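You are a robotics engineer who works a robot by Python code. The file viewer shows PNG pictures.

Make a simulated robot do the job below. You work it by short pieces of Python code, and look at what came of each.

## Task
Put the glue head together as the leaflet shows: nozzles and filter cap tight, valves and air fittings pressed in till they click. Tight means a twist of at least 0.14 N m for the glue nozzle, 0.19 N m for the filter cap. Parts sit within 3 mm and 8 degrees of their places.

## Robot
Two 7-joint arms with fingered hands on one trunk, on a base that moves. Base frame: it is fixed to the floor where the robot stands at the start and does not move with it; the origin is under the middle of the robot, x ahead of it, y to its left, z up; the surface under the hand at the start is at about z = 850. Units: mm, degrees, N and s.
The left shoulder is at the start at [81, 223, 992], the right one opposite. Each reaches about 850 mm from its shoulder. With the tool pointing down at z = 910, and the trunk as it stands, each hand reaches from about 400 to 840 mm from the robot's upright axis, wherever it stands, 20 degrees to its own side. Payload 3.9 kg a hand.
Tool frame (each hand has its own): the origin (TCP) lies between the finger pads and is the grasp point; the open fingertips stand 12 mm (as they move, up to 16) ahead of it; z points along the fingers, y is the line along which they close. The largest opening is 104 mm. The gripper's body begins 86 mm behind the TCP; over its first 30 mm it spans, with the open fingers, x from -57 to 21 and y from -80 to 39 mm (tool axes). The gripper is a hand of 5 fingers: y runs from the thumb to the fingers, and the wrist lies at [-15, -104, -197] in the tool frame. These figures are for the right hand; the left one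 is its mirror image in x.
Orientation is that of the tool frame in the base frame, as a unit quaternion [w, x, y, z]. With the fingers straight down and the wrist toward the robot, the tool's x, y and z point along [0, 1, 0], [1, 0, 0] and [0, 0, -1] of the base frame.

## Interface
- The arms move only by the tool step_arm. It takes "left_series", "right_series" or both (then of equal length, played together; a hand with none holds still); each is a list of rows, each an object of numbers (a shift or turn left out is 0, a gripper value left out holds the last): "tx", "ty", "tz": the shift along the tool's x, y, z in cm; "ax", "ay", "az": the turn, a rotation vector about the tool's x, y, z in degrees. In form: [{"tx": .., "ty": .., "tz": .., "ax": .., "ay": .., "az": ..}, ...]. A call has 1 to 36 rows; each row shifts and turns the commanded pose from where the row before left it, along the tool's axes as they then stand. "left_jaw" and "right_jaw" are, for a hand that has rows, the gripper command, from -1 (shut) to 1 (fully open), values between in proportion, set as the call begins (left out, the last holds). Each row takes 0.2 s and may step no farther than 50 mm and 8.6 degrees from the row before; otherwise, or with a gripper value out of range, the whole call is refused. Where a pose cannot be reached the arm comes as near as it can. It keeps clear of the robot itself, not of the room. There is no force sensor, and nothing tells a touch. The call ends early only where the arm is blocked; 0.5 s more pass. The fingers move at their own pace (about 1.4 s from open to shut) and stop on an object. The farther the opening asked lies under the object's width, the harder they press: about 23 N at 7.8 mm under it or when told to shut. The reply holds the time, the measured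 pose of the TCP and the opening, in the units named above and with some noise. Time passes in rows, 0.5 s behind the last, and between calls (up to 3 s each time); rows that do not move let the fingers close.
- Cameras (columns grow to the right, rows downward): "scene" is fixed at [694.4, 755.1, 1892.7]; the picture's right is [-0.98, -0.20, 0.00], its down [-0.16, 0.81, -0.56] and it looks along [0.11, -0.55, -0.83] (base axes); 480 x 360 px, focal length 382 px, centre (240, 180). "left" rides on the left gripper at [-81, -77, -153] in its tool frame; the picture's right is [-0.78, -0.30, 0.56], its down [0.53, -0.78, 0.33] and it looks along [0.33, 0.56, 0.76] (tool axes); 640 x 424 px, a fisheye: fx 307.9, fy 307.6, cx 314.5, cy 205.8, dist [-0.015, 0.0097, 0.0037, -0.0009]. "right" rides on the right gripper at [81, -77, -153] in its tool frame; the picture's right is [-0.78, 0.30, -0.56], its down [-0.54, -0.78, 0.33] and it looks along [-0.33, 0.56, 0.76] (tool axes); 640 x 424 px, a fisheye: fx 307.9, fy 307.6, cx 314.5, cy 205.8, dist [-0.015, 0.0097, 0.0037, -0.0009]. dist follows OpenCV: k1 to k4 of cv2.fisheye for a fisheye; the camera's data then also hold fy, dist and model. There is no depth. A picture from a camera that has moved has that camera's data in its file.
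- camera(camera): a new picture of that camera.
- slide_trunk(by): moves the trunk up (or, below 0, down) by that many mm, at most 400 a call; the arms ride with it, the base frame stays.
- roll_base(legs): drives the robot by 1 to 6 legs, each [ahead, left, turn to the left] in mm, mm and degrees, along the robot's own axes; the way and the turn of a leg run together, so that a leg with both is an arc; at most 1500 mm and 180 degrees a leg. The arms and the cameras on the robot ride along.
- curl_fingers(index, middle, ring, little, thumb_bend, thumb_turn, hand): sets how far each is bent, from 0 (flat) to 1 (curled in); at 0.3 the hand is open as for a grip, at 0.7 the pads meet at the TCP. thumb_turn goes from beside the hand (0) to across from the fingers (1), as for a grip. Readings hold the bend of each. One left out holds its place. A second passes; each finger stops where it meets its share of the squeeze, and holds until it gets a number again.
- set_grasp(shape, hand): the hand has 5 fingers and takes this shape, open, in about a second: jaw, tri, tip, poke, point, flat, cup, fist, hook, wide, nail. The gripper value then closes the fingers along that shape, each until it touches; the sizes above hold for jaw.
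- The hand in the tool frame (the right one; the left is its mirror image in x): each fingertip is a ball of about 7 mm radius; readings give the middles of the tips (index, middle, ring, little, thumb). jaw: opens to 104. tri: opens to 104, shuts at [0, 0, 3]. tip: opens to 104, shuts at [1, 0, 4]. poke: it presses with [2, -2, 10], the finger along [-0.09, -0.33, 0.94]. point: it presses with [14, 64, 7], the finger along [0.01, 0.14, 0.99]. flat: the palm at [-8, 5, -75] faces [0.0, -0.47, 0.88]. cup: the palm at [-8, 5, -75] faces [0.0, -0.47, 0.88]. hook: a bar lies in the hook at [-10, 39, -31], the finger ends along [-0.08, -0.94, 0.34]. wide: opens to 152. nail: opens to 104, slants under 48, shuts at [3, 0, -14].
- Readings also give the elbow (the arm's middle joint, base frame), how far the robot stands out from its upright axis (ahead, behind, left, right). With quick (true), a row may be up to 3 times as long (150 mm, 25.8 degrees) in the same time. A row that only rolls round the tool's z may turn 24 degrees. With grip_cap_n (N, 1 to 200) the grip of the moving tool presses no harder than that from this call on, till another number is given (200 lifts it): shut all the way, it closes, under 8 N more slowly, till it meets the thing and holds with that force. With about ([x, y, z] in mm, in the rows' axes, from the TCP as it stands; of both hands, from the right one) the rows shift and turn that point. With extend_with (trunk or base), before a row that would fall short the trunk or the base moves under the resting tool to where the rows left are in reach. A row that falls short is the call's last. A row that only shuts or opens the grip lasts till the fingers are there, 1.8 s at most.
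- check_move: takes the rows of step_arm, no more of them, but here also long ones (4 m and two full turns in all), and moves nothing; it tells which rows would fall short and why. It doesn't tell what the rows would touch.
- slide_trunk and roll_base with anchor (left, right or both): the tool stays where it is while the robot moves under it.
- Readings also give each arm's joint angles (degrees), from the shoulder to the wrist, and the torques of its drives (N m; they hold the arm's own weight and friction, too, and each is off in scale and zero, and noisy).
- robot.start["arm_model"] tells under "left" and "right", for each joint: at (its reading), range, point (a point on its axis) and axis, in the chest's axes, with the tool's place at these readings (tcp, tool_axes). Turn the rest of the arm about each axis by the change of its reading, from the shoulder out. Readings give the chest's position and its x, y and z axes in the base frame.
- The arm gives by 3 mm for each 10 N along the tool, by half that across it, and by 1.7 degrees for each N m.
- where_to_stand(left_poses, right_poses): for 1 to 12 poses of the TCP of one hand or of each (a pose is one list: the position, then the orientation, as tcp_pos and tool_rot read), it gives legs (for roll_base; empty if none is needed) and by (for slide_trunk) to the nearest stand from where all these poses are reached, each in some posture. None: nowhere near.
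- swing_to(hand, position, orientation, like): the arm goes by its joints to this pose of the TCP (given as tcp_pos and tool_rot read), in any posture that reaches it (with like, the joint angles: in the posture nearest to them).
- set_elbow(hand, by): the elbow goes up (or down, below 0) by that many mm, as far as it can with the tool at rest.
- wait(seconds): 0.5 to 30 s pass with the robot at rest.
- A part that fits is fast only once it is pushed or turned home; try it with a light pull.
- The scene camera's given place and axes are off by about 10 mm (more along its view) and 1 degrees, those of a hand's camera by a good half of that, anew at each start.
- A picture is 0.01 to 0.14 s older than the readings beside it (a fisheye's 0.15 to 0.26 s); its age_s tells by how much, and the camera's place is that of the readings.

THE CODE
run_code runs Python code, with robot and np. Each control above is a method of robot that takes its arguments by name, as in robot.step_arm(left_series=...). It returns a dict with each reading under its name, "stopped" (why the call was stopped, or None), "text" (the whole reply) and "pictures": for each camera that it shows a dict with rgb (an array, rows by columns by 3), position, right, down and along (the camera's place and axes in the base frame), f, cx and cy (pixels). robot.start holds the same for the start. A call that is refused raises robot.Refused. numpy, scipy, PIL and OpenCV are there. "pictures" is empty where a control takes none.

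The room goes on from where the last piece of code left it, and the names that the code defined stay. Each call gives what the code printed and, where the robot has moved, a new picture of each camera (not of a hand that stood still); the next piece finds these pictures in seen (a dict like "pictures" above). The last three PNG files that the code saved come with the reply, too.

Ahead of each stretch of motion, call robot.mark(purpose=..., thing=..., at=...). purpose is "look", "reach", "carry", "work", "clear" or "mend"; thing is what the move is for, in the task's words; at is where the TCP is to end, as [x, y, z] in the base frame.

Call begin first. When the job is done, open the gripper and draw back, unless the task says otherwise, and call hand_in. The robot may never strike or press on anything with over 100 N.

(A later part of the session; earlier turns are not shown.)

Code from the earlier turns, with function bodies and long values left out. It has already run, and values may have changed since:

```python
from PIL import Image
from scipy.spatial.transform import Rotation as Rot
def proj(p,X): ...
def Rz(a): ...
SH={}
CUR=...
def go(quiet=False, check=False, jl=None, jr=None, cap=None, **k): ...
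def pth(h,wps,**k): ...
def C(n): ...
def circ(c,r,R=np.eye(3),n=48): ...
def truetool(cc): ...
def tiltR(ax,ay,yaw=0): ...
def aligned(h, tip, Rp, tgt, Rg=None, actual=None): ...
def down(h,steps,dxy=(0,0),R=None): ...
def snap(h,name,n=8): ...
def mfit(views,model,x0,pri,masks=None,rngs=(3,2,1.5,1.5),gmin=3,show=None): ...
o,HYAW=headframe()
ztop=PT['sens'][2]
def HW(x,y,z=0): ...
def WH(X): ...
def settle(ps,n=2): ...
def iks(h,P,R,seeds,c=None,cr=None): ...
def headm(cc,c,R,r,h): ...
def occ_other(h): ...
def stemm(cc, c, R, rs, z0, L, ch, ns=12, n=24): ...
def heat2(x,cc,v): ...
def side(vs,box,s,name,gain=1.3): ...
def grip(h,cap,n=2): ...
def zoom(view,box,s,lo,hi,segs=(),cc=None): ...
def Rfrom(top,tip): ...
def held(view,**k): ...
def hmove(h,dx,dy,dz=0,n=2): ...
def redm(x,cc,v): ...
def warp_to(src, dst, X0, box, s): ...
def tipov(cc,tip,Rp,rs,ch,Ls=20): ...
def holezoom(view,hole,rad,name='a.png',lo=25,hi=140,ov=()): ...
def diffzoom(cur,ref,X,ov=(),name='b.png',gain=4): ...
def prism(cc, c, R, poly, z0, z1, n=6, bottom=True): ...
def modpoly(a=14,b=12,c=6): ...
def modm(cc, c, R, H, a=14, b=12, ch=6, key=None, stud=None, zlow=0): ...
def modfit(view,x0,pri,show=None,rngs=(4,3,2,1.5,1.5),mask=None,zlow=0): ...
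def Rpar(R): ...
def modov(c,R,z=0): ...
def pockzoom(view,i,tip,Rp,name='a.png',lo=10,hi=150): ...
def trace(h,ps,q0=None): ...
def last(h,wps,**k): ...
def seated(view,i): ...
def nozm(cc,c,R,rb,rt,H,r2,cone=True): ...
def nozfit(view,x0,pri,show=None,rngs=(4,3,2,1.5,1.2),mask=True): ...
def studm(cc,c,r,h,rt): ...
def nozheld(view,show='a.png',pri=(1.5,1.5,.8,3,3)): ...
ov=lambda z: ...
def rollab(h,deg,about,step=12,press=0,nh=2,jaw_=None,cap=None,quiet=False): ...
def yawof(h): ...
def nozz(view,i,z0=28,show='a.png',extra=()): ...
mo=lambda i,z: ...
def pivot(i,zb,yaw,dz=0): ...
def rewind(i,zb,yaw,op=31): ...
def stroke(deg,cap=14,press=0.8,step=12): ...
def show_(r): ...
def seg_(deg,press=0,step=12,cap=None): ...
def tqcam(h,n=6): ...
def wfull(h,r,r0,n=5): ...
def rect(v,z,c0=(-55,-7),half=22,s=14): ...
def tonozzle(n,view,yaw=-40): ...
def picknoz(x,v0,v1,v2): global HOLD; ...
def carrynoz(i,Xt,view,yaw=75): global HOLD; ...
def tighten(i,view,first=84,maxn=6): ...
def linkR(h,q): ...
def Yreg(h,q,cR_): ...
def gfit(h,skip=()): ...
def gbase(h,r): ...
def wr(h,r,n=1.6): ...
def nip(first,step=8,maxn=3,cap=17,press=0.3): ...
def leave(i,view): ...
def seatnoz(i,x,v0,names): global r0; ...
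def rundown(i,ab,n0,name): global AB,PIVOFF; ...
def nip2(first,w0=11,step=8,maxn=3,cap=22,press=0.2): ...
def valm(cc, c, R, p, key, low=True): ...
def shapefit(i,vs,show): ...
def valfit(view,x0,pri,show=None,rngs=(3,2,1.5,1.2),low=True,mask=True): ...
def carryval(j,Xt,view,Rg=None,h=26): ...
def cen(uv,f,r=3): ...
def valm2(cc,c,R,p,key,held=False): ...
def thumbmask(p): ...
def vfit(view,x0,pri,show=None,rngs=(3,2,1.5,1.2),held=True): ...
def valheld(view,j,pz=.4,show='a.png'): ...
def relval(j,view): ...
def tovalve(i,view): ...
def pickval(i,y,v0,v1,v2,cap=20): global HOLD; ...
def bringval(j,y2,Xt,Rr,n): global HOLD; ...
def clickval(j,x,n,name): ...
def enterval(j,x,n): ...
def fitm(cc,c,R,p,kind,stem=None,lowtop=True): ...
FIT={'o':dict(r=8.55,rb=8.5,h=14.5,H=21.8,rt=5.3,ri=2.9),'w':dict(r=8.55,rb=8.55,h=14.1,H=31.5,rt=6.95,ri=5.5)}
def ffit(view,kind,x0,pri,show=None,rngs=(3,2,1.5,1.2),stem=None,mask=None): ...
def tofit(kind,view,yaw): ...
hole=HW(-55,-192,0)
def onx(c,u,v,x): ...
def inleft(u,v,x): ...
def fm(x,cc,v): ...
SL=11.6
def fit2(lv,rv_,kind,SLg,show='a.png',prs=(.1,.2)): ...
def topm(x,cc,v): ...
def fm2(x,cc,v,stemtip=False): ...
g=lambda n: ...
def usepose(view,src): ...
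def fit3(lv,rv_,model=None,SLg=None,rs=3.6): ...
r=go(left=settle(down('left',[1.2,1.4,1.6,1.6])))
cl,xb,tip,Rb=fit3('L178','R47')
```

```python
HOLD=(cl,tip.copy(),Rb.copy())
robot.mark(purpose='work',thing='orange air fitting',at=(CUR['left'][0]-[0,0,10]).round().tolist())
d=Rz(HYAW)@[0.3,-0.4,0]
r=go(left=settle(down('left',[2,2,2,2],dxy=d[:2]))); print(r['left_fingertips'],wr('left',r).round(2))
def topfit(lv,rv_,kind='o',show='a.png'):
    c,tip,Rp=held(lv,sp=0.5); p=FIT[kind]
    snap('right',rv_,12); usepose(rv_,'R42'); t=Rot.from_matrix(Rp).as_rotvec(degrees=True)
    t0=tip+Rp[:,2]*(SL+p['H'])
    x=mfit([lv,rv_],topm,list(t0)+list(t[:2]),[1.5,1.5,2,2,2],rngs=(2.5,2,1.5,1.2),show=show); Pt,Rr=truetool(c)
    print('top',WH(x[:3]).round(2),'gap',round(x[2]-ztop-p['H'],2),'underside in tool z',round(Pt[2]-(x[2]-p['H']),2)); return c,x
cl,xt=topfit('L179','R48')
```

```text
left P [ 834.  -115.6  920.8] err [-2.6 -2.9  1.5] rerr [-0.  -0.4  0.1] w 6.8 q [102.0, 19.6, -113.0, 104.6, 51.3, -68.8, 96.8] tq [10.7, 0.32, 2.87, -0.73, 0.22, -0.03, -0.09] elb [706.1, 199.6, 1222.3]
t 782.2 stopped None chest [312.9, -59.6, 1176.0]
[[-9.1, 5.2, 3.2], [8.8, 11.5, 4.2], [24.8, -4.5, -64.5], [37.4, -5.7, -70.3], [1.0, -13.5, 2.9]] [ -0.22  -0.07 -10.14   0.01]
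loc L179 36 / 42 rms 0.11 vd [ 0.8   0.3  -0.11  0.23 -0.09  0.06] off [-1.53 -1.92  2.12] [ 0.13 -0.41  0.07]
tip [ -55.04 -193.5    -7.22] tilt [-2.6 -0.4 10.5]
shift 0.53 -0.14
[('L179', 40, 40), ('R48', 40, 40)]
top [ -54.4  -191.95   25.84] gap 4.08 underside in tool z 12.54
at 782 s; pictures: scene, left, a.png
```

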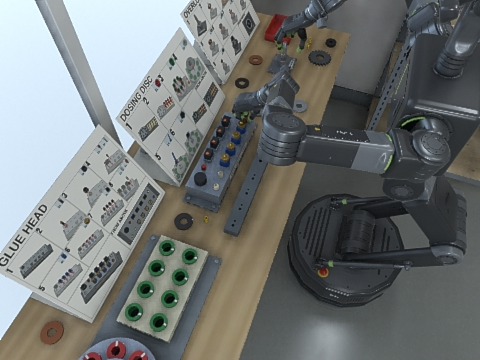

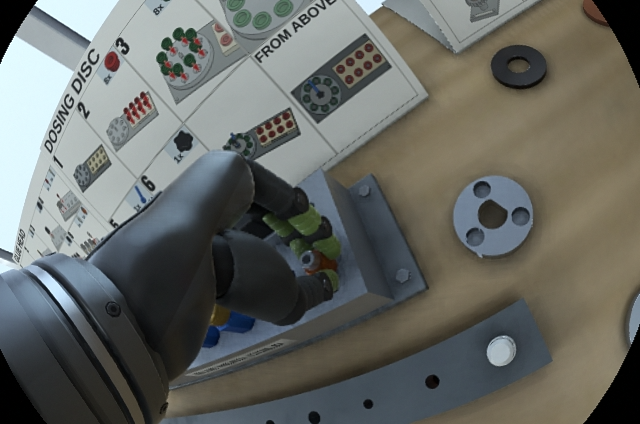

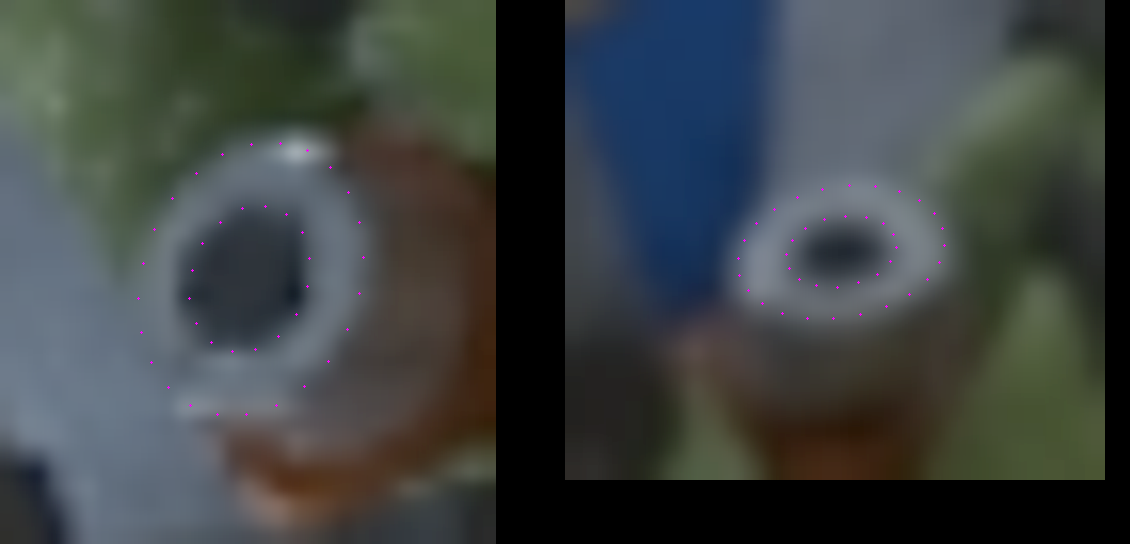

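```python
HOLD=(cl,xt[:3]-[0,0,SL+21.77],np.eye(3))
r=go(left=settle(down('left',[1.5,1.5,1.5]))); print(r['left_fingertips'],wr('left',r).round(2))
cl,xt=topfit('L180','R49')
```

```text
left P [ 834.6 -114.2  917.7] err [-2.  -1.5  2.9] rerr [-0.  -0.4  0.1] w 7.6 q [101.5, 19.5, -113.1, 104.4, 50.7, -68.6, 97.0] tq [10.25, 0.15, 2.61, -1.11, 0.31, -0.08, -0.14] elb [707.8, 201.7, 1221.7]
t 783.3 stopped None chest [312.8, -59.7, 1176.0]
[[-7.9, 5.2, 2.8], [8.8, 11.5, 4.2], [24.8, -4.5, -64.5], [37.4, -5.7, -70.3], [1.7, -13.0, 1.8]] [ -0.32  -0.62 -11.25   0.04]
loc L180 37 / 38 rms 0.16 vd [ 0.35  0.11 -0.06  0.08 -0.09 -0.1 ] off [-1.64 -2.36  2.85] [-0.01 -0.43 -0.01]
tip [ -54.41 -192.47  -11.3 ] tilt [-0.1 -0.  10.4]
shift 0.55 0.04
[('L180', 38, 38), ('R49', 40, 40)]
top [ -54.83 -191.5    22.14] gap 0.38 underside in tool z 12.47
at 783 s; pictures: scene, left, a.png
```

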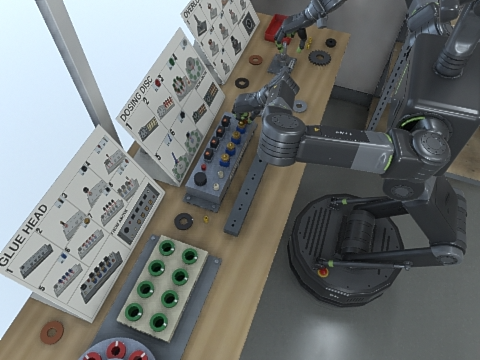

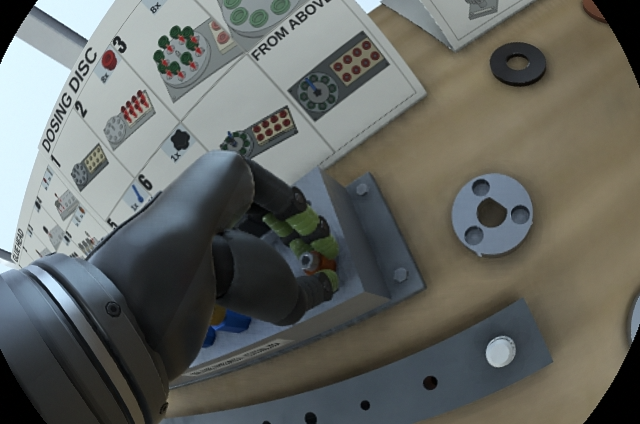

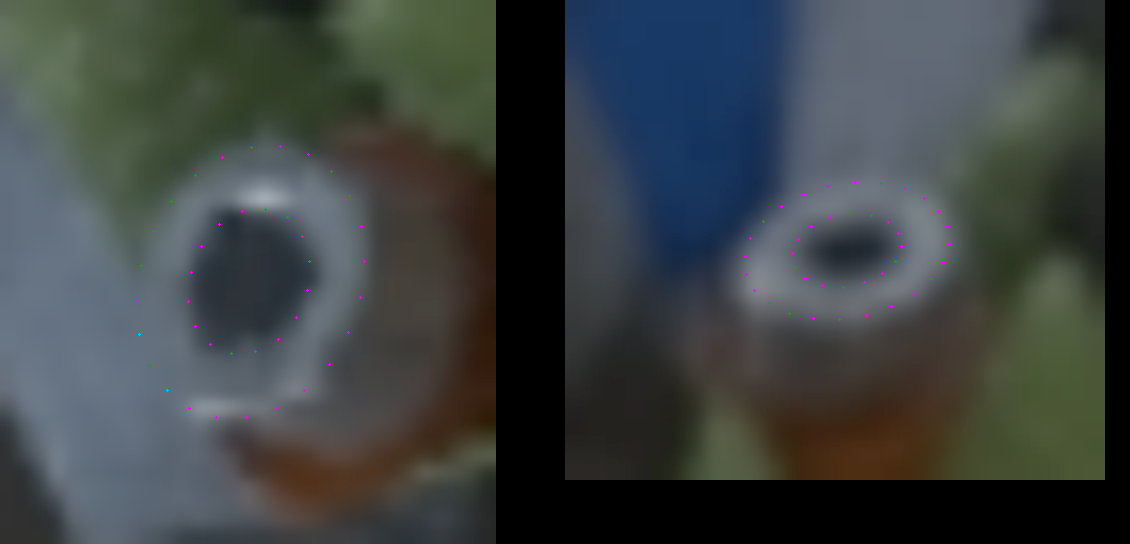

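```python
HOLD=(cl,xt[:3]-[0,0,SL+21.77],np.eye(3))
r=go(left=settle(down('left',[1.3,1.3]))); print(r['left_fingertips'],wr('left',r).round(2))
cl,xt=topfit('L181','R50')
```

```text
left P [ 834.5 -113.7  917.6] err [-2.1 -1.   5.4] rerr [-0.1 -0.4 -0.1] w 7.5 q [101.4, 19.7, -113.1, 104.4, 50.5, -68.5, 97.0] tq [7.88, -0.17, 1.29, -1.03, 0.64, -0.17, -0.15] elb [708.8, 202.0, 1220.3]
t 784.2 stopped None chest [312.1, -59.0, 1176.7]
[[-9.0, 5.9, 3.3], [8.7, 10.3, 4.5], [24.8, -4.5, -64.5], [37.4, -5.7, -70.3], [1.7, -13.0, 1.8]] [ -0.21  -0.84 -15.55  -0.01]
loc L181 36 / 37 rms 0.13 vd [ 0.34 -0.04 -0.08 -0.09 -0.05  0.02] off [-1.79 -1.69  5.26] [-0.24 -0.42 -0.08]
tip [ -55.08 -190.96  -11.44] tilt [-0.2 -0.  10.4]
shift 0.73 -0.12
[('L181', 38, 38), ('R50', 40, 40)]
top [ -54.39 -190.84   21.3 ] gap -0.47 underside in tool z 13.12
at 784 s; pictures: scene, a.png
```

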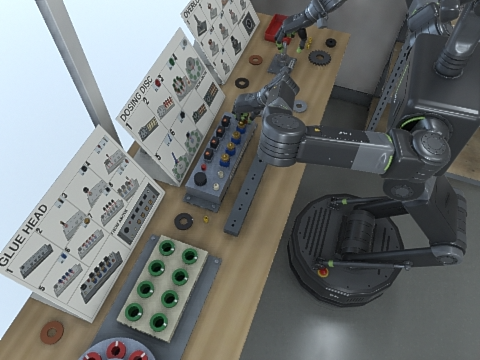

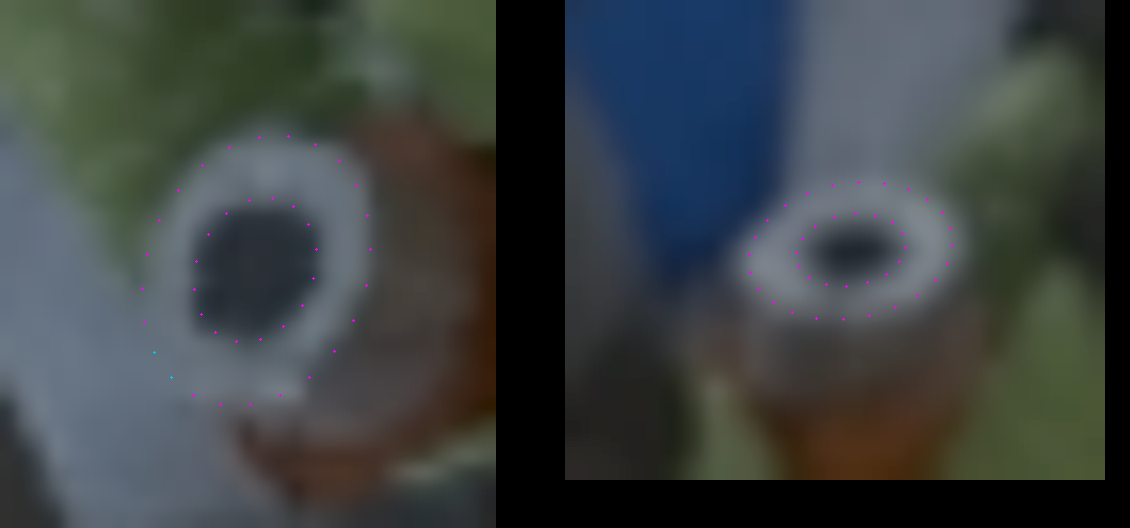

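```python
HOLD=(cl,xt[:3]-[0,0,SL+21.77],np.eye(3))
robot.mark(purpose='work',thing='orange air fitting',at=(CUR['left'][0]+[0,0,10]).round().tolist())
r=go(left=settle(down('left',[-4,-4,-3,-2]))); print(r['left_fingertips'],wr('left',r).round(2))
cl,xt=topfit('L182','R51')
```

```text
left P [ 835.  -113.6  920. ] err [-1.6 -0.9 -5.2] rerr [0.2 0.1 0.2] w 5.3 q [102.5, 19.5, -113.6, 104.6, 51.8, -68.4, 97.1] tq [17.97, 0.3, 8.74, -1.75, -1.65, -0.09, 0.13] elb [708.1, 202.6, 1221.8]
t 785.6 stopped None chest [315.4, -57.7, 1175.9]
[[-10.1, 4.8, 3.2], [8.0, 9.7, 3.5], [24.8, -4.5, -64.5], [37.4, -5.7, -70.3], [0.3, -13.6, 3.3]] [ 0.45 -1.25  5.76 -0.06]
loc L182 33 / 36 rms 0.15 vd [ 0.59 -0.1  -0.63 -0.09  0.16 -0.27] off [-1.37 -1.35 -6.37] [ 0.05  0.15 -0.1 ]
tip [ -54.3  -190.35  -10.69] tilt [ 0.2  0.6 10.5]
shift -0.18 0.43
[('L182', 40, 40), ('R51', 40, 40)]
top [ -55.09 -191.5    22.67] gap 0.91 underside in tool z 13.12
at 786 s; pictures: scene, a.png
```

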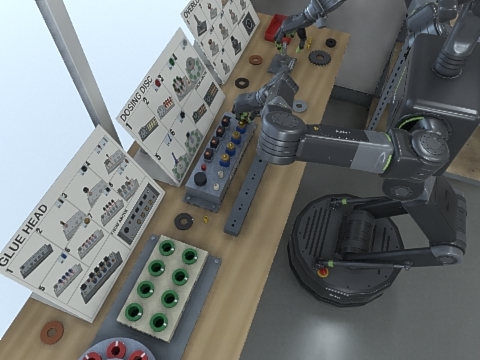

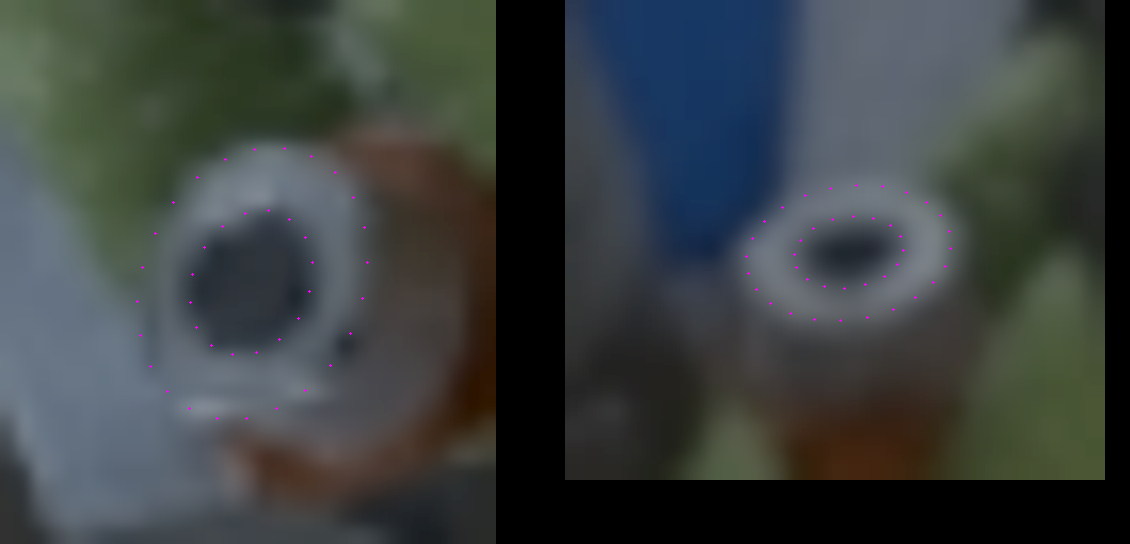

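```python
HOLD=(cl,xt[:3]-[0,0,SL+21.77],np.eye(3))
r=go(left=settle(down('left',[-1,-1]))); print(r['left_fingertips'],wr('left',r).round(2))
cl,xt=topfit('L183','R52')
def topz(v,hl,kind='o'):
    # height of the top ring, taking it to be on the hole's axis sideways along the view
    x=mfit([v],topm,list(hl+[0,0,22.5])+[0,0],[.7,.01,3,.01,.01],rngs=(2.5,2,1.5,1.2)); return WH(x[:3]).round(2)
for v in ('R49','R50','R51','R52'): print(v,topz(v,hole))
```

```text
left P [ 834.7 -114.1  921.6] err [-1.9 -1.4 -5.6] rerr [ 0.2 -0.1  0.2] w 5.1 q [102.7, 19.6, -113.4, 104.9, 51.9, -68.6, 97.0] tq [18.99, 0.56, 9.51, -1.65, -1.9, 0.11, 0.16] elb [708.6, 201.9, 1226.3]
t 786.4 stopped None chest [315.8, -57.7, 1176.0]
[[-10.1, 4.8, 3.2], [8.2, 11.3, 4.2], [24.8, -4.5, -64.5], [37.4, -5.7, -70.3], [0.3, -13.6, 3.3]] [ 0.96 -1.42  7.62 -0.01]
loc L183 39 / 41 rms 0.14 vd [ 0.34  0.1  -0.1   0.01  0.07 -0.1 ] off [-1.3  -1.3  -5.78] [0.13 0.01 0.08]
tip [ -54.99 -191.4    -8.1 ] tilt [ 0.1 -0.1 10.6]
shift -0.15 0.53
[('L183', 40, 40), ('R52', 40, 40)]
top [ -54.95 -192.02   24.54] gap 2.77 underside in tool z 13.84
[('R49', 40, 40)]
R49 [ -55.1  -192.02   22.56]
[('R50', 40, 40)]
R50 [ -55.05 -192.01   22.31]
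[('R51', 40, 40)]
R51 [ -55.39 -192.07   23.2 ]
[('R52', 40, 40)]
R52 [ -54.98 -192.     24.46]
at 786 s; pictures: scene, a.png
```

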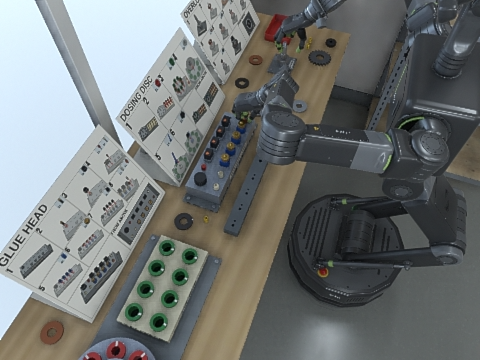

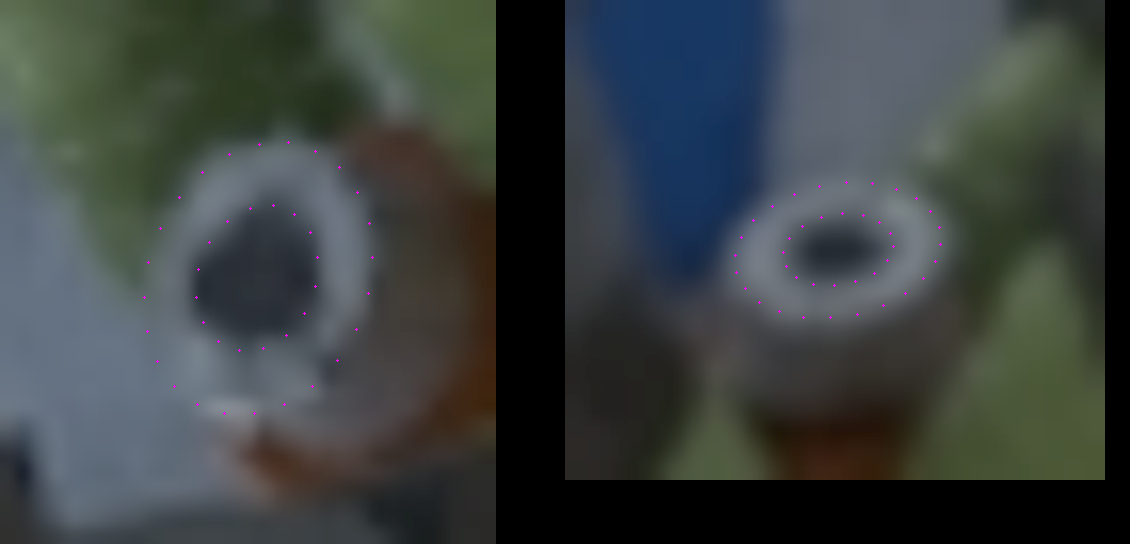

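```python
HOLD=(cl,xt[:3]-[0,0,SL+21.77],np.eye(3))
print(CUR['left'][0])
r=go(left=settle(down('left',[2,2,1.5]))); print(r['left_fingertips'],wr('left',r).round(2))
cl,xt=topfit('L184','R53'); print(topz('R53',hole))
```

```text
[ 836.58401547 -112.70535781  927.20005098]
left P [ 834.  -114.1  921.5] err [-2.6 -1.4 -0.2] rerr [ 0.  -0.   0.1] w 5.5 q [102.4, 19.6, -113.4, 104.6, 51.7, -68.4, 96.9] tq [14.64, 1.62, 5.51, -1.28, -0.67, -0.2, -0.02] elb [707.4, 201.5, 1222.6]
t 787.5 stopped None chest [314.2, -59.0, 1175.6]
[[-10.1, 4.8, 3.2], [7.6, 10.7, 4.2], [24.8, -4.5, -64.5], [37.4, -5.7, -70.3], [0.3, -13.6, 3.3]] [-1.25 -0.48 -1.79  0.02]
loc L184 39 / 41 rms 0.15 vd [ 0.35  0.17 -0.05  0.16 -0.09 -0.14] off [-1.36 -1.37 -0.52] [ 0.16 -0.16  0.06]
tip [ -54.93 -192.07   -9.08] tilt [ 0.  -0.2 10.5]
shift -0.13 0.06
[('L184', 39, 40), ('R53', 40, 40)]
top [ -54.77 -192.01   24.85] gap 3.09 underside in tool z 13.29
[('R53', 39, 39)]
[ -54.94 -191.99   24.69]
at 788 s; pictures: scene, a.png
```

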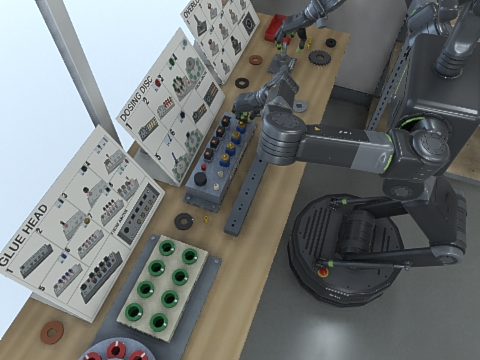

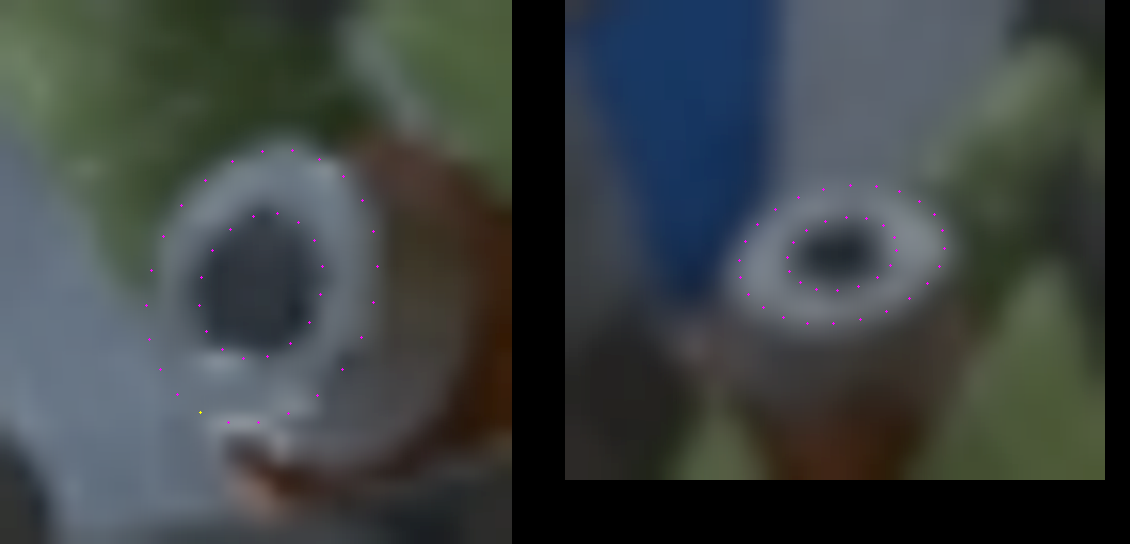

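```python
for i in range(138,185):
    n='L%d'%i
    if n in SH and 'r' in SH[n] and 'cmd' in SH[n]:
        rr=SH[n]['r']
        try:
            P=np.array(rr['left_tcp_pos']); Pt,_=truetool(C(n)); t=np.array(rr['left_fingertips'])
            print(n,WH(P).round(1),'true z',round(Pt[2]-ztop,1),'cmd z',round(SH[n]['cmd'][0][2]-ztop,1),'w',rr['left_width'],'F',wr('left',rr).round(1)[:3],'tipz',t[[0,1,4],2])
        except Exception as e: print(n,e)
```

```text
L138 [  2.7 -10.   33. ] true z 33.3 cmd z 40.4 w 16.0 F [-0.9 -1.7  7.1] tipz [2.8 4.  2.2]
L139 [ 3.8 -9.2 33.7] true z 33.5 cmd z 36.4 w 31.4 F [ 0.4 -0.2 -0.5] tipz [4.3 3.9 2.7]
L140 [-146.4   47.7   26.7] true z 26.4 cmd z 29.4 w 36.8 F [ 0.7 -1.5 -1.7] tipz [4.1 3.8 3.6]
L141 [-148.1   47.2    4.5] true z 4.2 cmd z 7.1 w 36.8 F [-0.6  0.6  0.9] tipz [4.1 3.8 3.6]
L142 [-148.2   47.1    4.8] true z 4.5 cmd z 7.1 w 14.9 F [ 0.  -0.6 -2.3] tipz [4.2 4.1 2.9]
L143 [  2.8 -56.   53.3] true z 53.1 cmd z 57.4 w 14.6 F [-0.1 -0.5  0.3] tipz [4.2 4.1 2.9]
L144 [  1.5 -55.9  49.5] true z 49.2 cmd z 52.8 w 14.6 F [-0.1 -1.4 -1. ] tipz [4.2 4.1 2.9]
L145 [  0.9 -57.2  47.3] true z 47.9 cmd z 50.8 w 14.6 F [-0.1  0.9  0.9] tipz [4.2 4.1 2.9]
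L146 [  1.4 -57.2  44.7] true z 45.8 cmd z 49.9 w 14.6 F [-0.4  0.3  1.3] tipz [4.2 4.1 2.9]
L147 [  1.5 -56.5  40.4] true z 40.5 cmd z 42.0 w 14.5 F [-0.8  0.2 -3.4] tipz [4.  4.2 2.9]
L148 [  1.7 -55.2  32.2] true z 32.4 cmd z 27.6 w 14.0 F [  1.4   0.3 -11.9] tipz [4.  4.2 2.9]
L149 [  2.7 -55.6  34.7] true z 34.0 cmd z 40.9 w 13.5 F [ 1.4 -0.2  8.5] tipz [4.  4.2 2.9]
L150 [  2.4 -56.2  33.1] true z 34.1 cmd z 36.9 w 31.6 F [-0.3  0.3 -0.5] tipz [3.7 3.8 2.7]
L151 [-149.1  102.2   27.4] true z 26.1 cmd z 29.4 w 34.2 F [ 0.5 -1.8 -2.1] tipz [3.7 4.7 2.7]
L152 [-147.6  105.     4.5] true z 4.4 cmd z 7.3 w 34.2 F [ 0.4 -1.5 -1.9] tipz [3.7 4.7 2.7]
L153 [-147.6  105.     4.4] true z 4.0 cmd z 7.3 w 14.0 F [-0.1 -1.1 -0.5] tipz [4.7 4.3 3. ]
L154 [   2.6 -105.6   53.5] true z 52.8 cmd z 57.0 w 13.8 F [-0.2 -0.4  0.2] tipz [3.7 4.3 3. ]
L155 [   1.5 -105.7   47.1] true z 47.9 cmd z 52.5 w 13.3 F [-0.2  0.7  0.9] tipz [3.8 4.3 2.7]
L156 [   1.4 -105.2   40.8] true z 40.1 cmd z 41.8 w 13.4 F [ 0.2 -1.1 -3. ] tipz [3.8 4.3 2.7]
L157 [   1.  -104.1   32.8] true z 31.9 cmd z 27.5 w 13.9 F [  0.9  -0.1 -12.7] tipz [3.8 4.3 2.7]
L158 [   2.3 -103.9   34.9] true z 33.5 cmd z 41.3 w 12.6 F [-0.3  0.4  8.8] tipz [5.2 4.3 2.7]
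L159 [   1.4 -103.7   33.9] true z 34.3 cmd z 37.3 w 33.4 F [ 0.1 -0.4 -0.7] tipz [3.6 3.5 3.4]
L160 [-149.   163.4   27.6] true z 26.8 cmd z 29.4 w 35.1 F [ 0.2 -1.2 -1.8] tipz [4.3 4.6 3.4]
L161 [-147.5  162.6    4. ] true z 3.4 cmd z 6.7 w 35.1 F [-0.4 -0.2 -0.1] tipz [4.3 4.6 3.4]
L162 [-147.7  162.9    4.1] true z 3.6 cmd z 6.7 w 15.5 F [ 0.4 -0.9 -0.4] tipz [3.6 5.  2.9]
L163 [  -0.3 -153.3   53.8] true z 52.8 cmd z 56.4 w 14.8 F [-0.4  0.   0.9] tipz [3.6 5.  2.9]
L164 [  -0.6 -152.9   46.9] true z 47.2 cmd z 51.6 w 14.8 F [-0.1  0.5  0.7] tipz [3.6 5.  2.9]
L165 [  -0.4 -153.4   39.8] true z 39.4 cmd z 40.9 w 14.7 F [ 0.2 -1.7 -2.8] tipz [3.6 5.  2.9]
L166 [   0.5 -153.8   30.9] true z 31.6 cmd z 26.6 w 15.1 F [  1.1  -0.6 -11.6] tipz [3.3 5.  2.9]
L167 [  -1.  -152.8   32.7] true z 32.8 cmd z 39.8 w 14.8 F [-2.3 -1.6  7.9] tipz [4.4 3.4 2.9]
L168 [  -0.9 -152.9   32.2] true z 32.8 cmd z 35.8 w 34.3 F [ 0.4  0.1 -0.9] tipz [4.2 3.2 3.2]
L169 [-147.6 -223.7   17.8] true z 17.6 cmd z 21.6 w 25.9 F [-0.5 -0.8 -1.1] tipz [4.5 4.2 2.8]
L170 [-148.4 -222.1  -14.4] true z -14.5 cmd z -11.1 w 25.9 F [-0.7  0.9  1.6] tipz [4.5 4.2 2.8]
L171 [-148.5 -222.2  -14.2] true z -14.4 cmd z -11.1 w 6.9 F [-1.   1.1  0.7] tipz [3.7 3.5 2.6]
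L172 [ -54.5 -192.4   40.2] true z 40.3 cmd z 43.5 w 6.0 F [-0.3  0.5  0.6] tipz [3.3 4.5 2.8]
L173 [ -54.5 -192.4   40.2] true z 40.3 cmd z 43.5 w 6.0 F [-0.3  0.5  0.6] tipz [3.3 4.5 2.8]
L174 [ -55.8 -192.6   27.9] true z 25.7 cmd z 30.0 w 7.1 F [ 0.2 -0.2 -0.2] tipz [3.8 4.2 2.7]
L175 [ -55.8 -192.6   27.9] true z 27.0 cmd z 30.0 w 7.1 F [ 0.2 -0.2 -0.2] tipz [3.8 4.2 2.7]
L176 [ -54.7 -195.3   26.8] true z 26.9 cmd z 29.4 w 7.1 F [-0.2 -0.2 -1.2] tipz [3.3 4.2 3.2]
L177 [ -56.1 -194.4   25.7] true z 25.8 cmd z 28.3 w 7.0 F [-0.5  0.  -0.5] tipz [3.3 4.2 3.1]
L178 [ -55.4 -194.3   21. ] true z 21.0 cmd z 22.5 w 6.7 F [-1.4  1.  -3.6] tipz [3.3 4.2 3. ]
L179 [ -55.4 -196.    16. ] true z 16.6 cmd z 14.5 w 6.8 F [ -0.2  -0.1 -10.1] tipz [3.2 4.2 2.9]
L180 [ -55.1 -194.5   12.9] true z 12.8 cmd z 10.0 w 7.6 F [ -0.3  -0.6 -11.3] tipz [2.8 4.2 1.8]
L181 [ -55.3 -194.    12.8] true z 12.7 cmd z 7.4 w 7.5 F [ -0.2  -0.8 -15.5] tipz [3.3 4.5 1.8]
L182 [ -54.8 -193.8   15.2] true z 14.0 cmd z 20.4 w 5.3 F [ 0.5 -1.3  5.8] tipz [3.2 3.5 3.3]
L183 [ -55.  -194.4   16.8] true z 16.6 cmd z 22.4 w 5.1 F [ 1.  -1.4  7.6] tipz [3.2 4.2 3.3]
L184 [ -55.7 -194.5   16.7] true z 16.4 cmd z 16.9 w 5.5 F [-1.3 -0.5 -1.8] tipz [3.2 4.2 3.3]
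at 788 s; pictures: none, as the robot has not moved
```

```python
HOLD=(cl,xt[:3]-[0,0,SL+21.77],np.eye(3))
robot.mark(purpose='mend',thing='orange air fitting',at=(CUR['left'][0]+[0,0,14]).round().tolist())
r=go(left=settle(down('left',[-3,-3,-2,-1.5]))); print(r['left_fingertips'],wr('left',r).round(2))
cl,xt=topfit('L185','R54'); print(topz('R54',hole))
```

```text
left P [ 833.2 -114.2  929.2] err [-3.4 -1.5 -2. ] rerr [-0.1 -0.1  0.1] w 5.8 q [103.2, 20.0, -112.8, 105.2, 52.5, -69.0, 96.5] tq [14.43, 0.62, 5.65, -1.62, -0.58, -0.33, -0.1] elb [704.4, 204.1, 1227.3]
t 788.9 stopped None chest [314.4, -59.1, 1175.0]
[[-8.3, 5.8, 3.6], [8.9, 10.9, 4.3], [24.8, -4.5, -64.5], [37.4, -5.7, -70.3], [0.3, -13.6, 3.3]] [-1.37 -0.25 -1.63  0.04]
loc L185 53 / 53 rms 0.19 vd [ 0.93  0.43 -0.04  0.25 -0.12 -0.06] off [-1.99 -0.89 -2.12] [ 0.23 -0.25  0.09]
tip [ -55.45 -191.62   -0.61] tilt [ 0.1 -0.1 10.5]
shift 0.41 0.4
[('L185', 39, 39), ('R54', 40, 40)]
top [ -56.14 -190.33   32.55] gap 10.79 underside in tool z 13.49
[('R54', 34, 39)]
[ -54.49 -191.91   25.09]
at 789 s; pictures: scene, left, a.png
```

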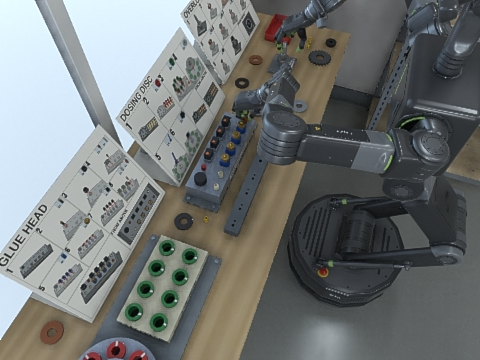

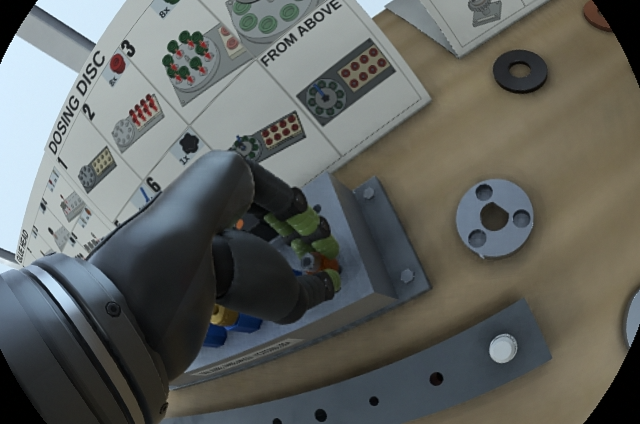

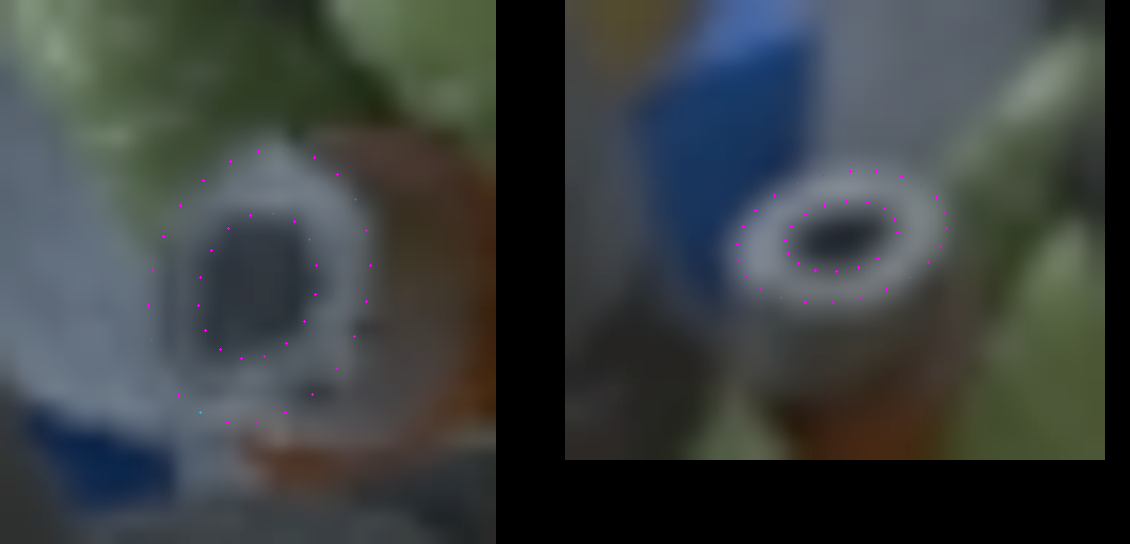

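```python
top=xt[:3]; tp=hole+np.array([0,0,top[2]-ztop-21.77-SL]); ax=(top-tp)/np.linalg.norm(top-tp)
Rp=Rot.from_rotvec(np.cross([0,0,1.],ax)).as_matrix(); HOLD=(cl,tp,Rp)
r=go(left=hmove('left',0.3,-0.2,3.0)); print(r['left_fingertips'],wr('left',r).round(2))
cl,xb,tip,Rb=fit3('L186','R55')
```

```text
left P [ 834.8 -113.3  930.4] err [-2.  -0.3 -3.8] rerr [ 0.1 -0.1  0.2] w 6.0 q [103.4, 20.0, -112.6, 105.2, 52.9, -69.1, 96.2] tq [14.71, -0.07, 6.49, -1.37, -0.71, 0.04, -0.05] elb [708.3, 204.1, 1229.3]
t 789.9 stopped None chest [314.5, -58.9, 1174.9]
[[-8.1, 6.0, 3.9], [8.5, 10.3, 4.2], [24.8, -4.5, -64.5], [37.4, -5.7, -70.3], [0.3, -13.6, 3.3]] [ 0.29 -0.26 -0.78  0.06]
loc L186 52 / 53 rms 0.15 vd [ 0.28  0.15 -0.25  0.07  0.28 -0.07] off [-2.51 -0.35 -4.14] [0.16 0.14 0.08]
tip [ -55.47 -191.82    0.16] tilt [-3.1 -1.3 10.5]
shift 0.19 0.25
[('L186', 52, 52), ('R55', 60, 60)]
fit [ -56.27 -191.48   12.06] [-2.55 -1.05  8.5 ] tip [ -55.97 -191.95    0.47] in tool [ 1.96 -1.38 13.18]
at 790 s; pictures: scene, a.png, b.png
```

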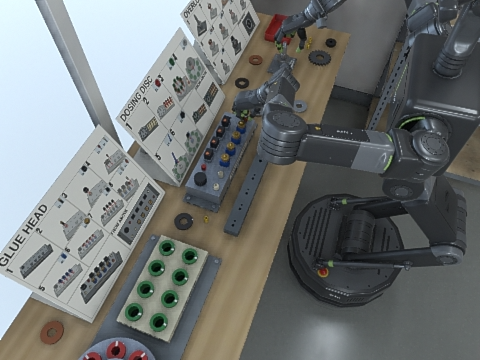

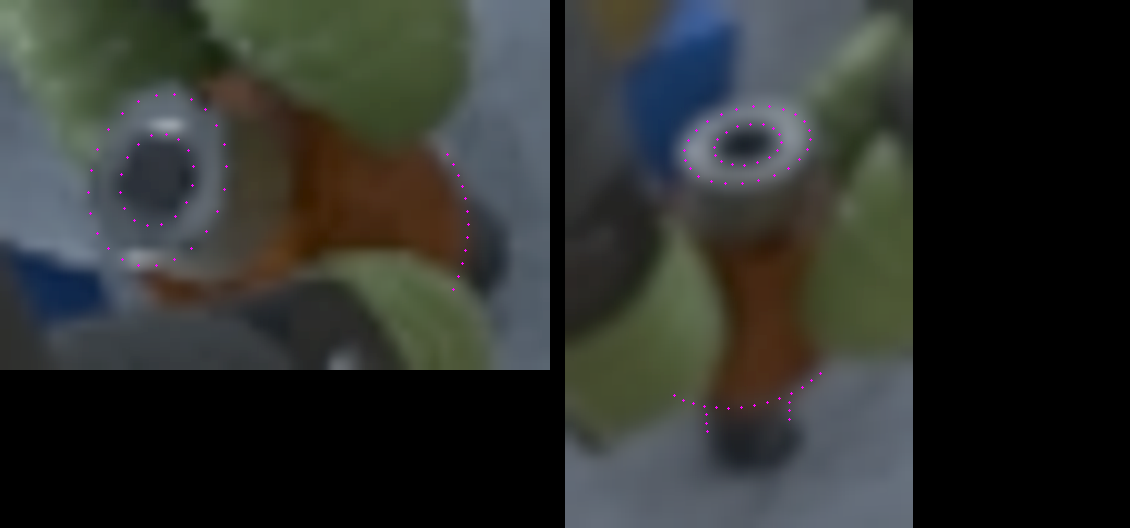

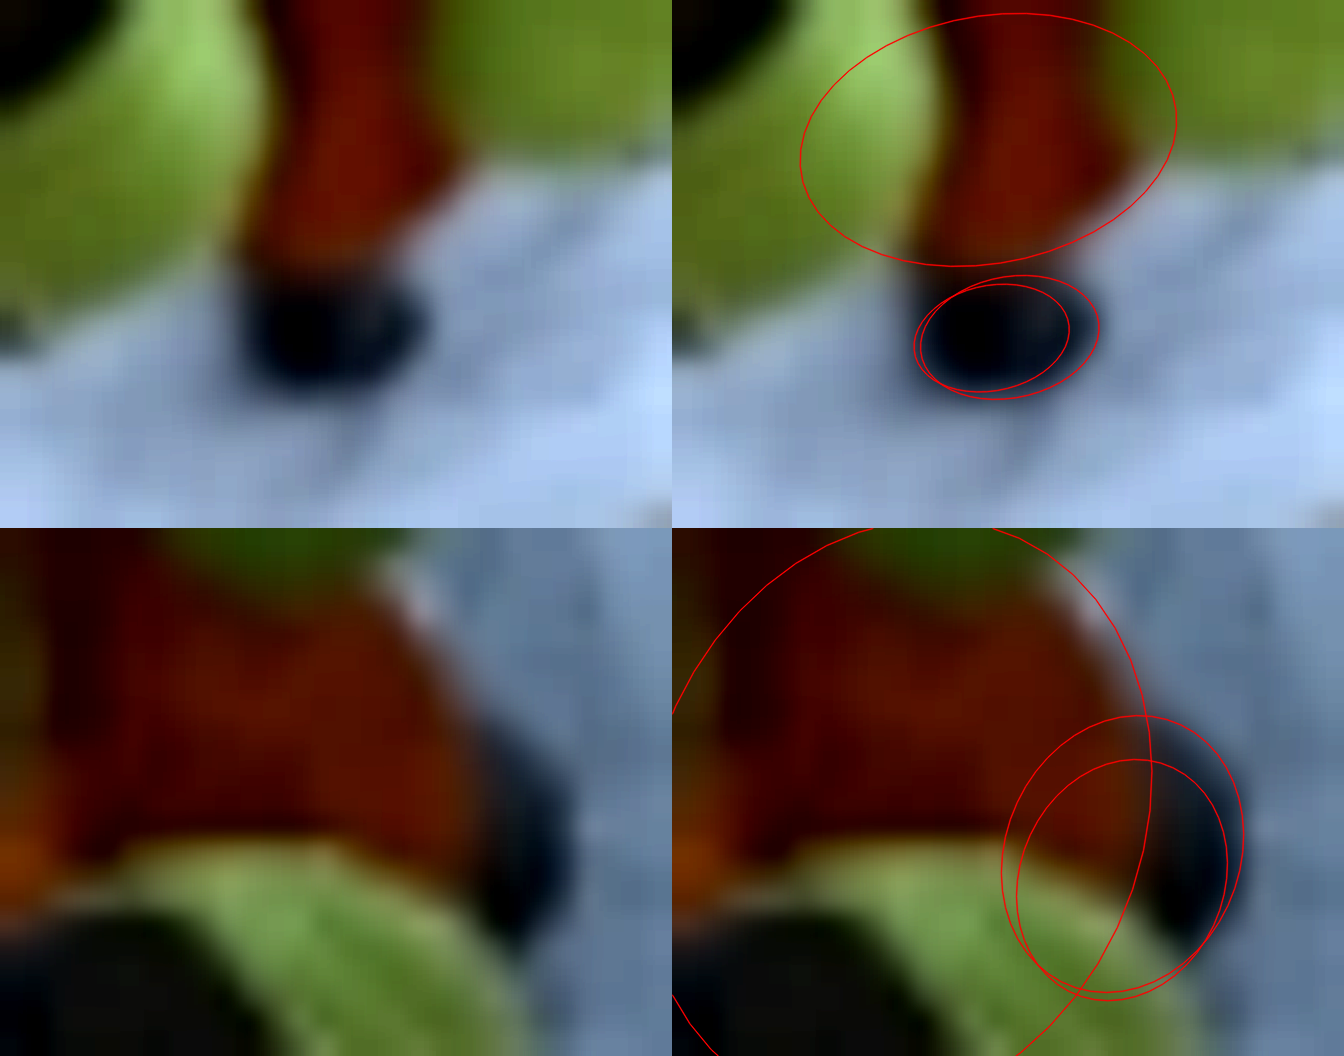

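```python
HOLD=(cl,tip.copy(),Rb.copy()); Pt,Rr=truetool(cl)
Pn,Rn=aligned('left',tip,Rb,HW(-55.3,-191.8,1.0),actual=Pt)
print(Pn-CUR['left'][0])
r=go(left=settle(pth('left',[(Pn,Rn)],n=2))); print(r['left_fingertips'],wr('left',r).round(2))
cl,xb,tip,Rb=fit3('L187','R56')
```

```text
[ 1.13736559 -1.07132281  0.41462777]
left P [ 835.4 -114.8  930.9] err [-2.6 -0.8 -3.7] rerr [ 0.3 -0.2  0.1] w 5.8 q [103.9, 18.3, -112.5, 103.1, 55.8, -70.4, 93.5] tq [15.71, 0.79, 6.28, -1.1, -0.84, -0.03, 0.08] elb [710.6, 196.3, 1230.9]
t 790.8 stopped None chest [314.5, -58.9, 1174.9]
[[-8.1, 6.2, 3.1], [8.0, 10.3, 4.0], [24.8, -4.5, -64.5], [37.4, -5.7, -70.3], [0.3, -13.6, 3.3]] [ 0.   -0.06  0.08 -0.06]
loc L187 61 / 61 rms 0.17 vd [ 0.5   0.36 -0.11  0.07 -0.03 -0.15] off [-2.09 -0.63 -3.39] [ 0.29 -0.23  0.02]
tip [ -54.69 -191.91    1.75] tilt [ 0.2 -0.4 10.4]
shift -0.41 0.02
[('L187', 52, 52), ('R56', 59, 59)]
fit [ -54.71 -191.1    13.03] [ 1.06 -0.4   8.5 ] tip [ -54.67 -190.87    1.43] in tool [ 2.79 -1.35 13.56]
at 791 s; pictures: scene, a.png, b.png
```

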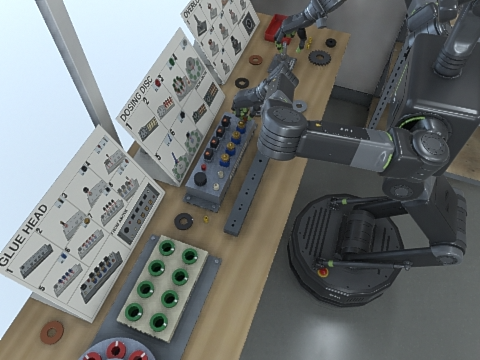

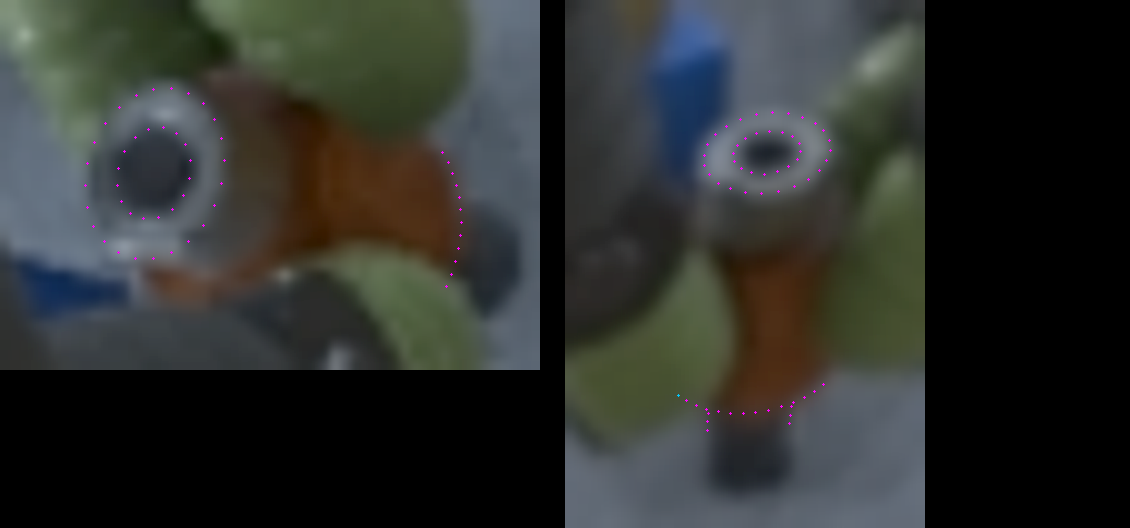

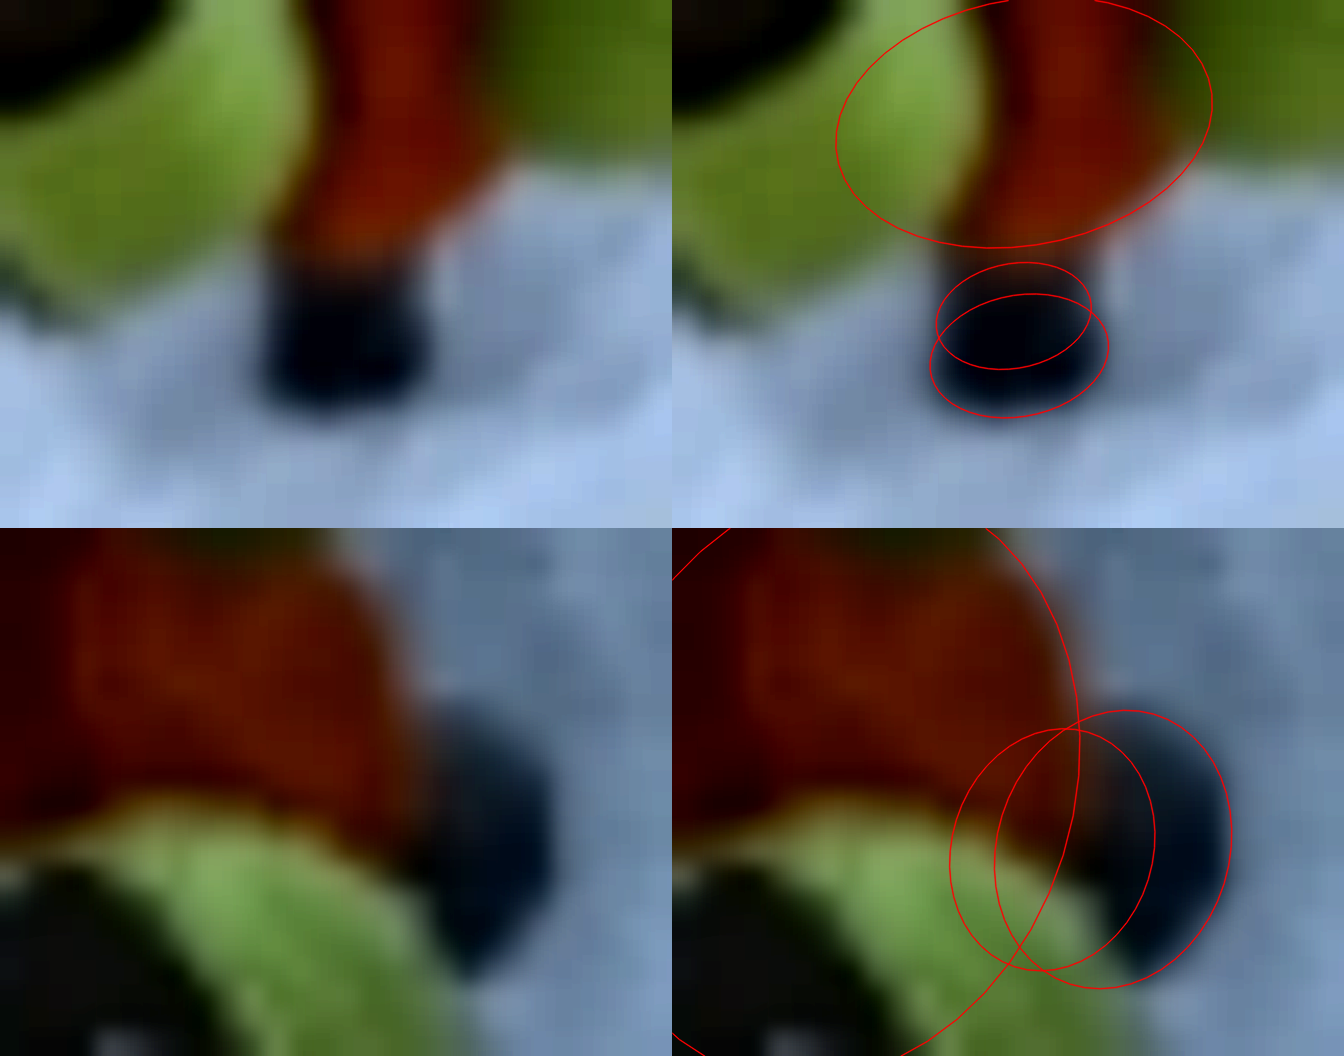

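```python
HOLD=(cl,tip.copy(),Rb.copy())
robot.mark(purpose='mend',thing='orange air fitting',at=(CUR['left'][0]-[0,0,15]).round().tolist())
d=Rz(HYAW)@[-0.15,-0.65,0]
r=go(left=settle(down('left',[0.4,0.6,1.2,1.6,1.8],dxy=d[:2]))); print(r['left_fingertips'],wr('left',r).round(2))
cl,xt=topfit('L188','R57')
```

```text
left P [ 835.9 -116.9  926.8] err [-1.8 -2.3 -2.2] rerr [ 0.3 -0.2  0.1] w 5.7 q [103.2, 17.8, -112.6, 102.5, 55.4, -70.2, 93.6] tq [14.32, 0.36, 5.58, -1.83, -0.79, -0.07, -0.03] elb [709.1, 190.0, 1226.8]
t 792.3 stopped None chest [314.0, -59.5, 1175.4]
[[-8.1, 6.2, 3.1], [8.1, 9.5, 3.8], [24.8, -4.5, -64.5], [37.4, -5.7, -70.3], [0.3, -13.6, 3.3]] [ 0.22 -1.86 -3.03  0.03]
loc L188 48 / 50 rms 0.1 vd [ 0.36  0.26 -0.06  0.14  0.06 -0.03] off [-1.62 -1.68 -1.9 ] [ 0.28 -0.09  0.05]
tip [ -54.23 -192.49   -2.68] tilt [ 1.1 -0.2 10.5]
shift 0.13 0.2
[('L188', 39, 40), ('R57', 40, 40)]
top [ -53.88 -194.03   31.34] gap 9.58 underside in tool z 12.73
at 792 s; pictures: scene, left, a.png
```

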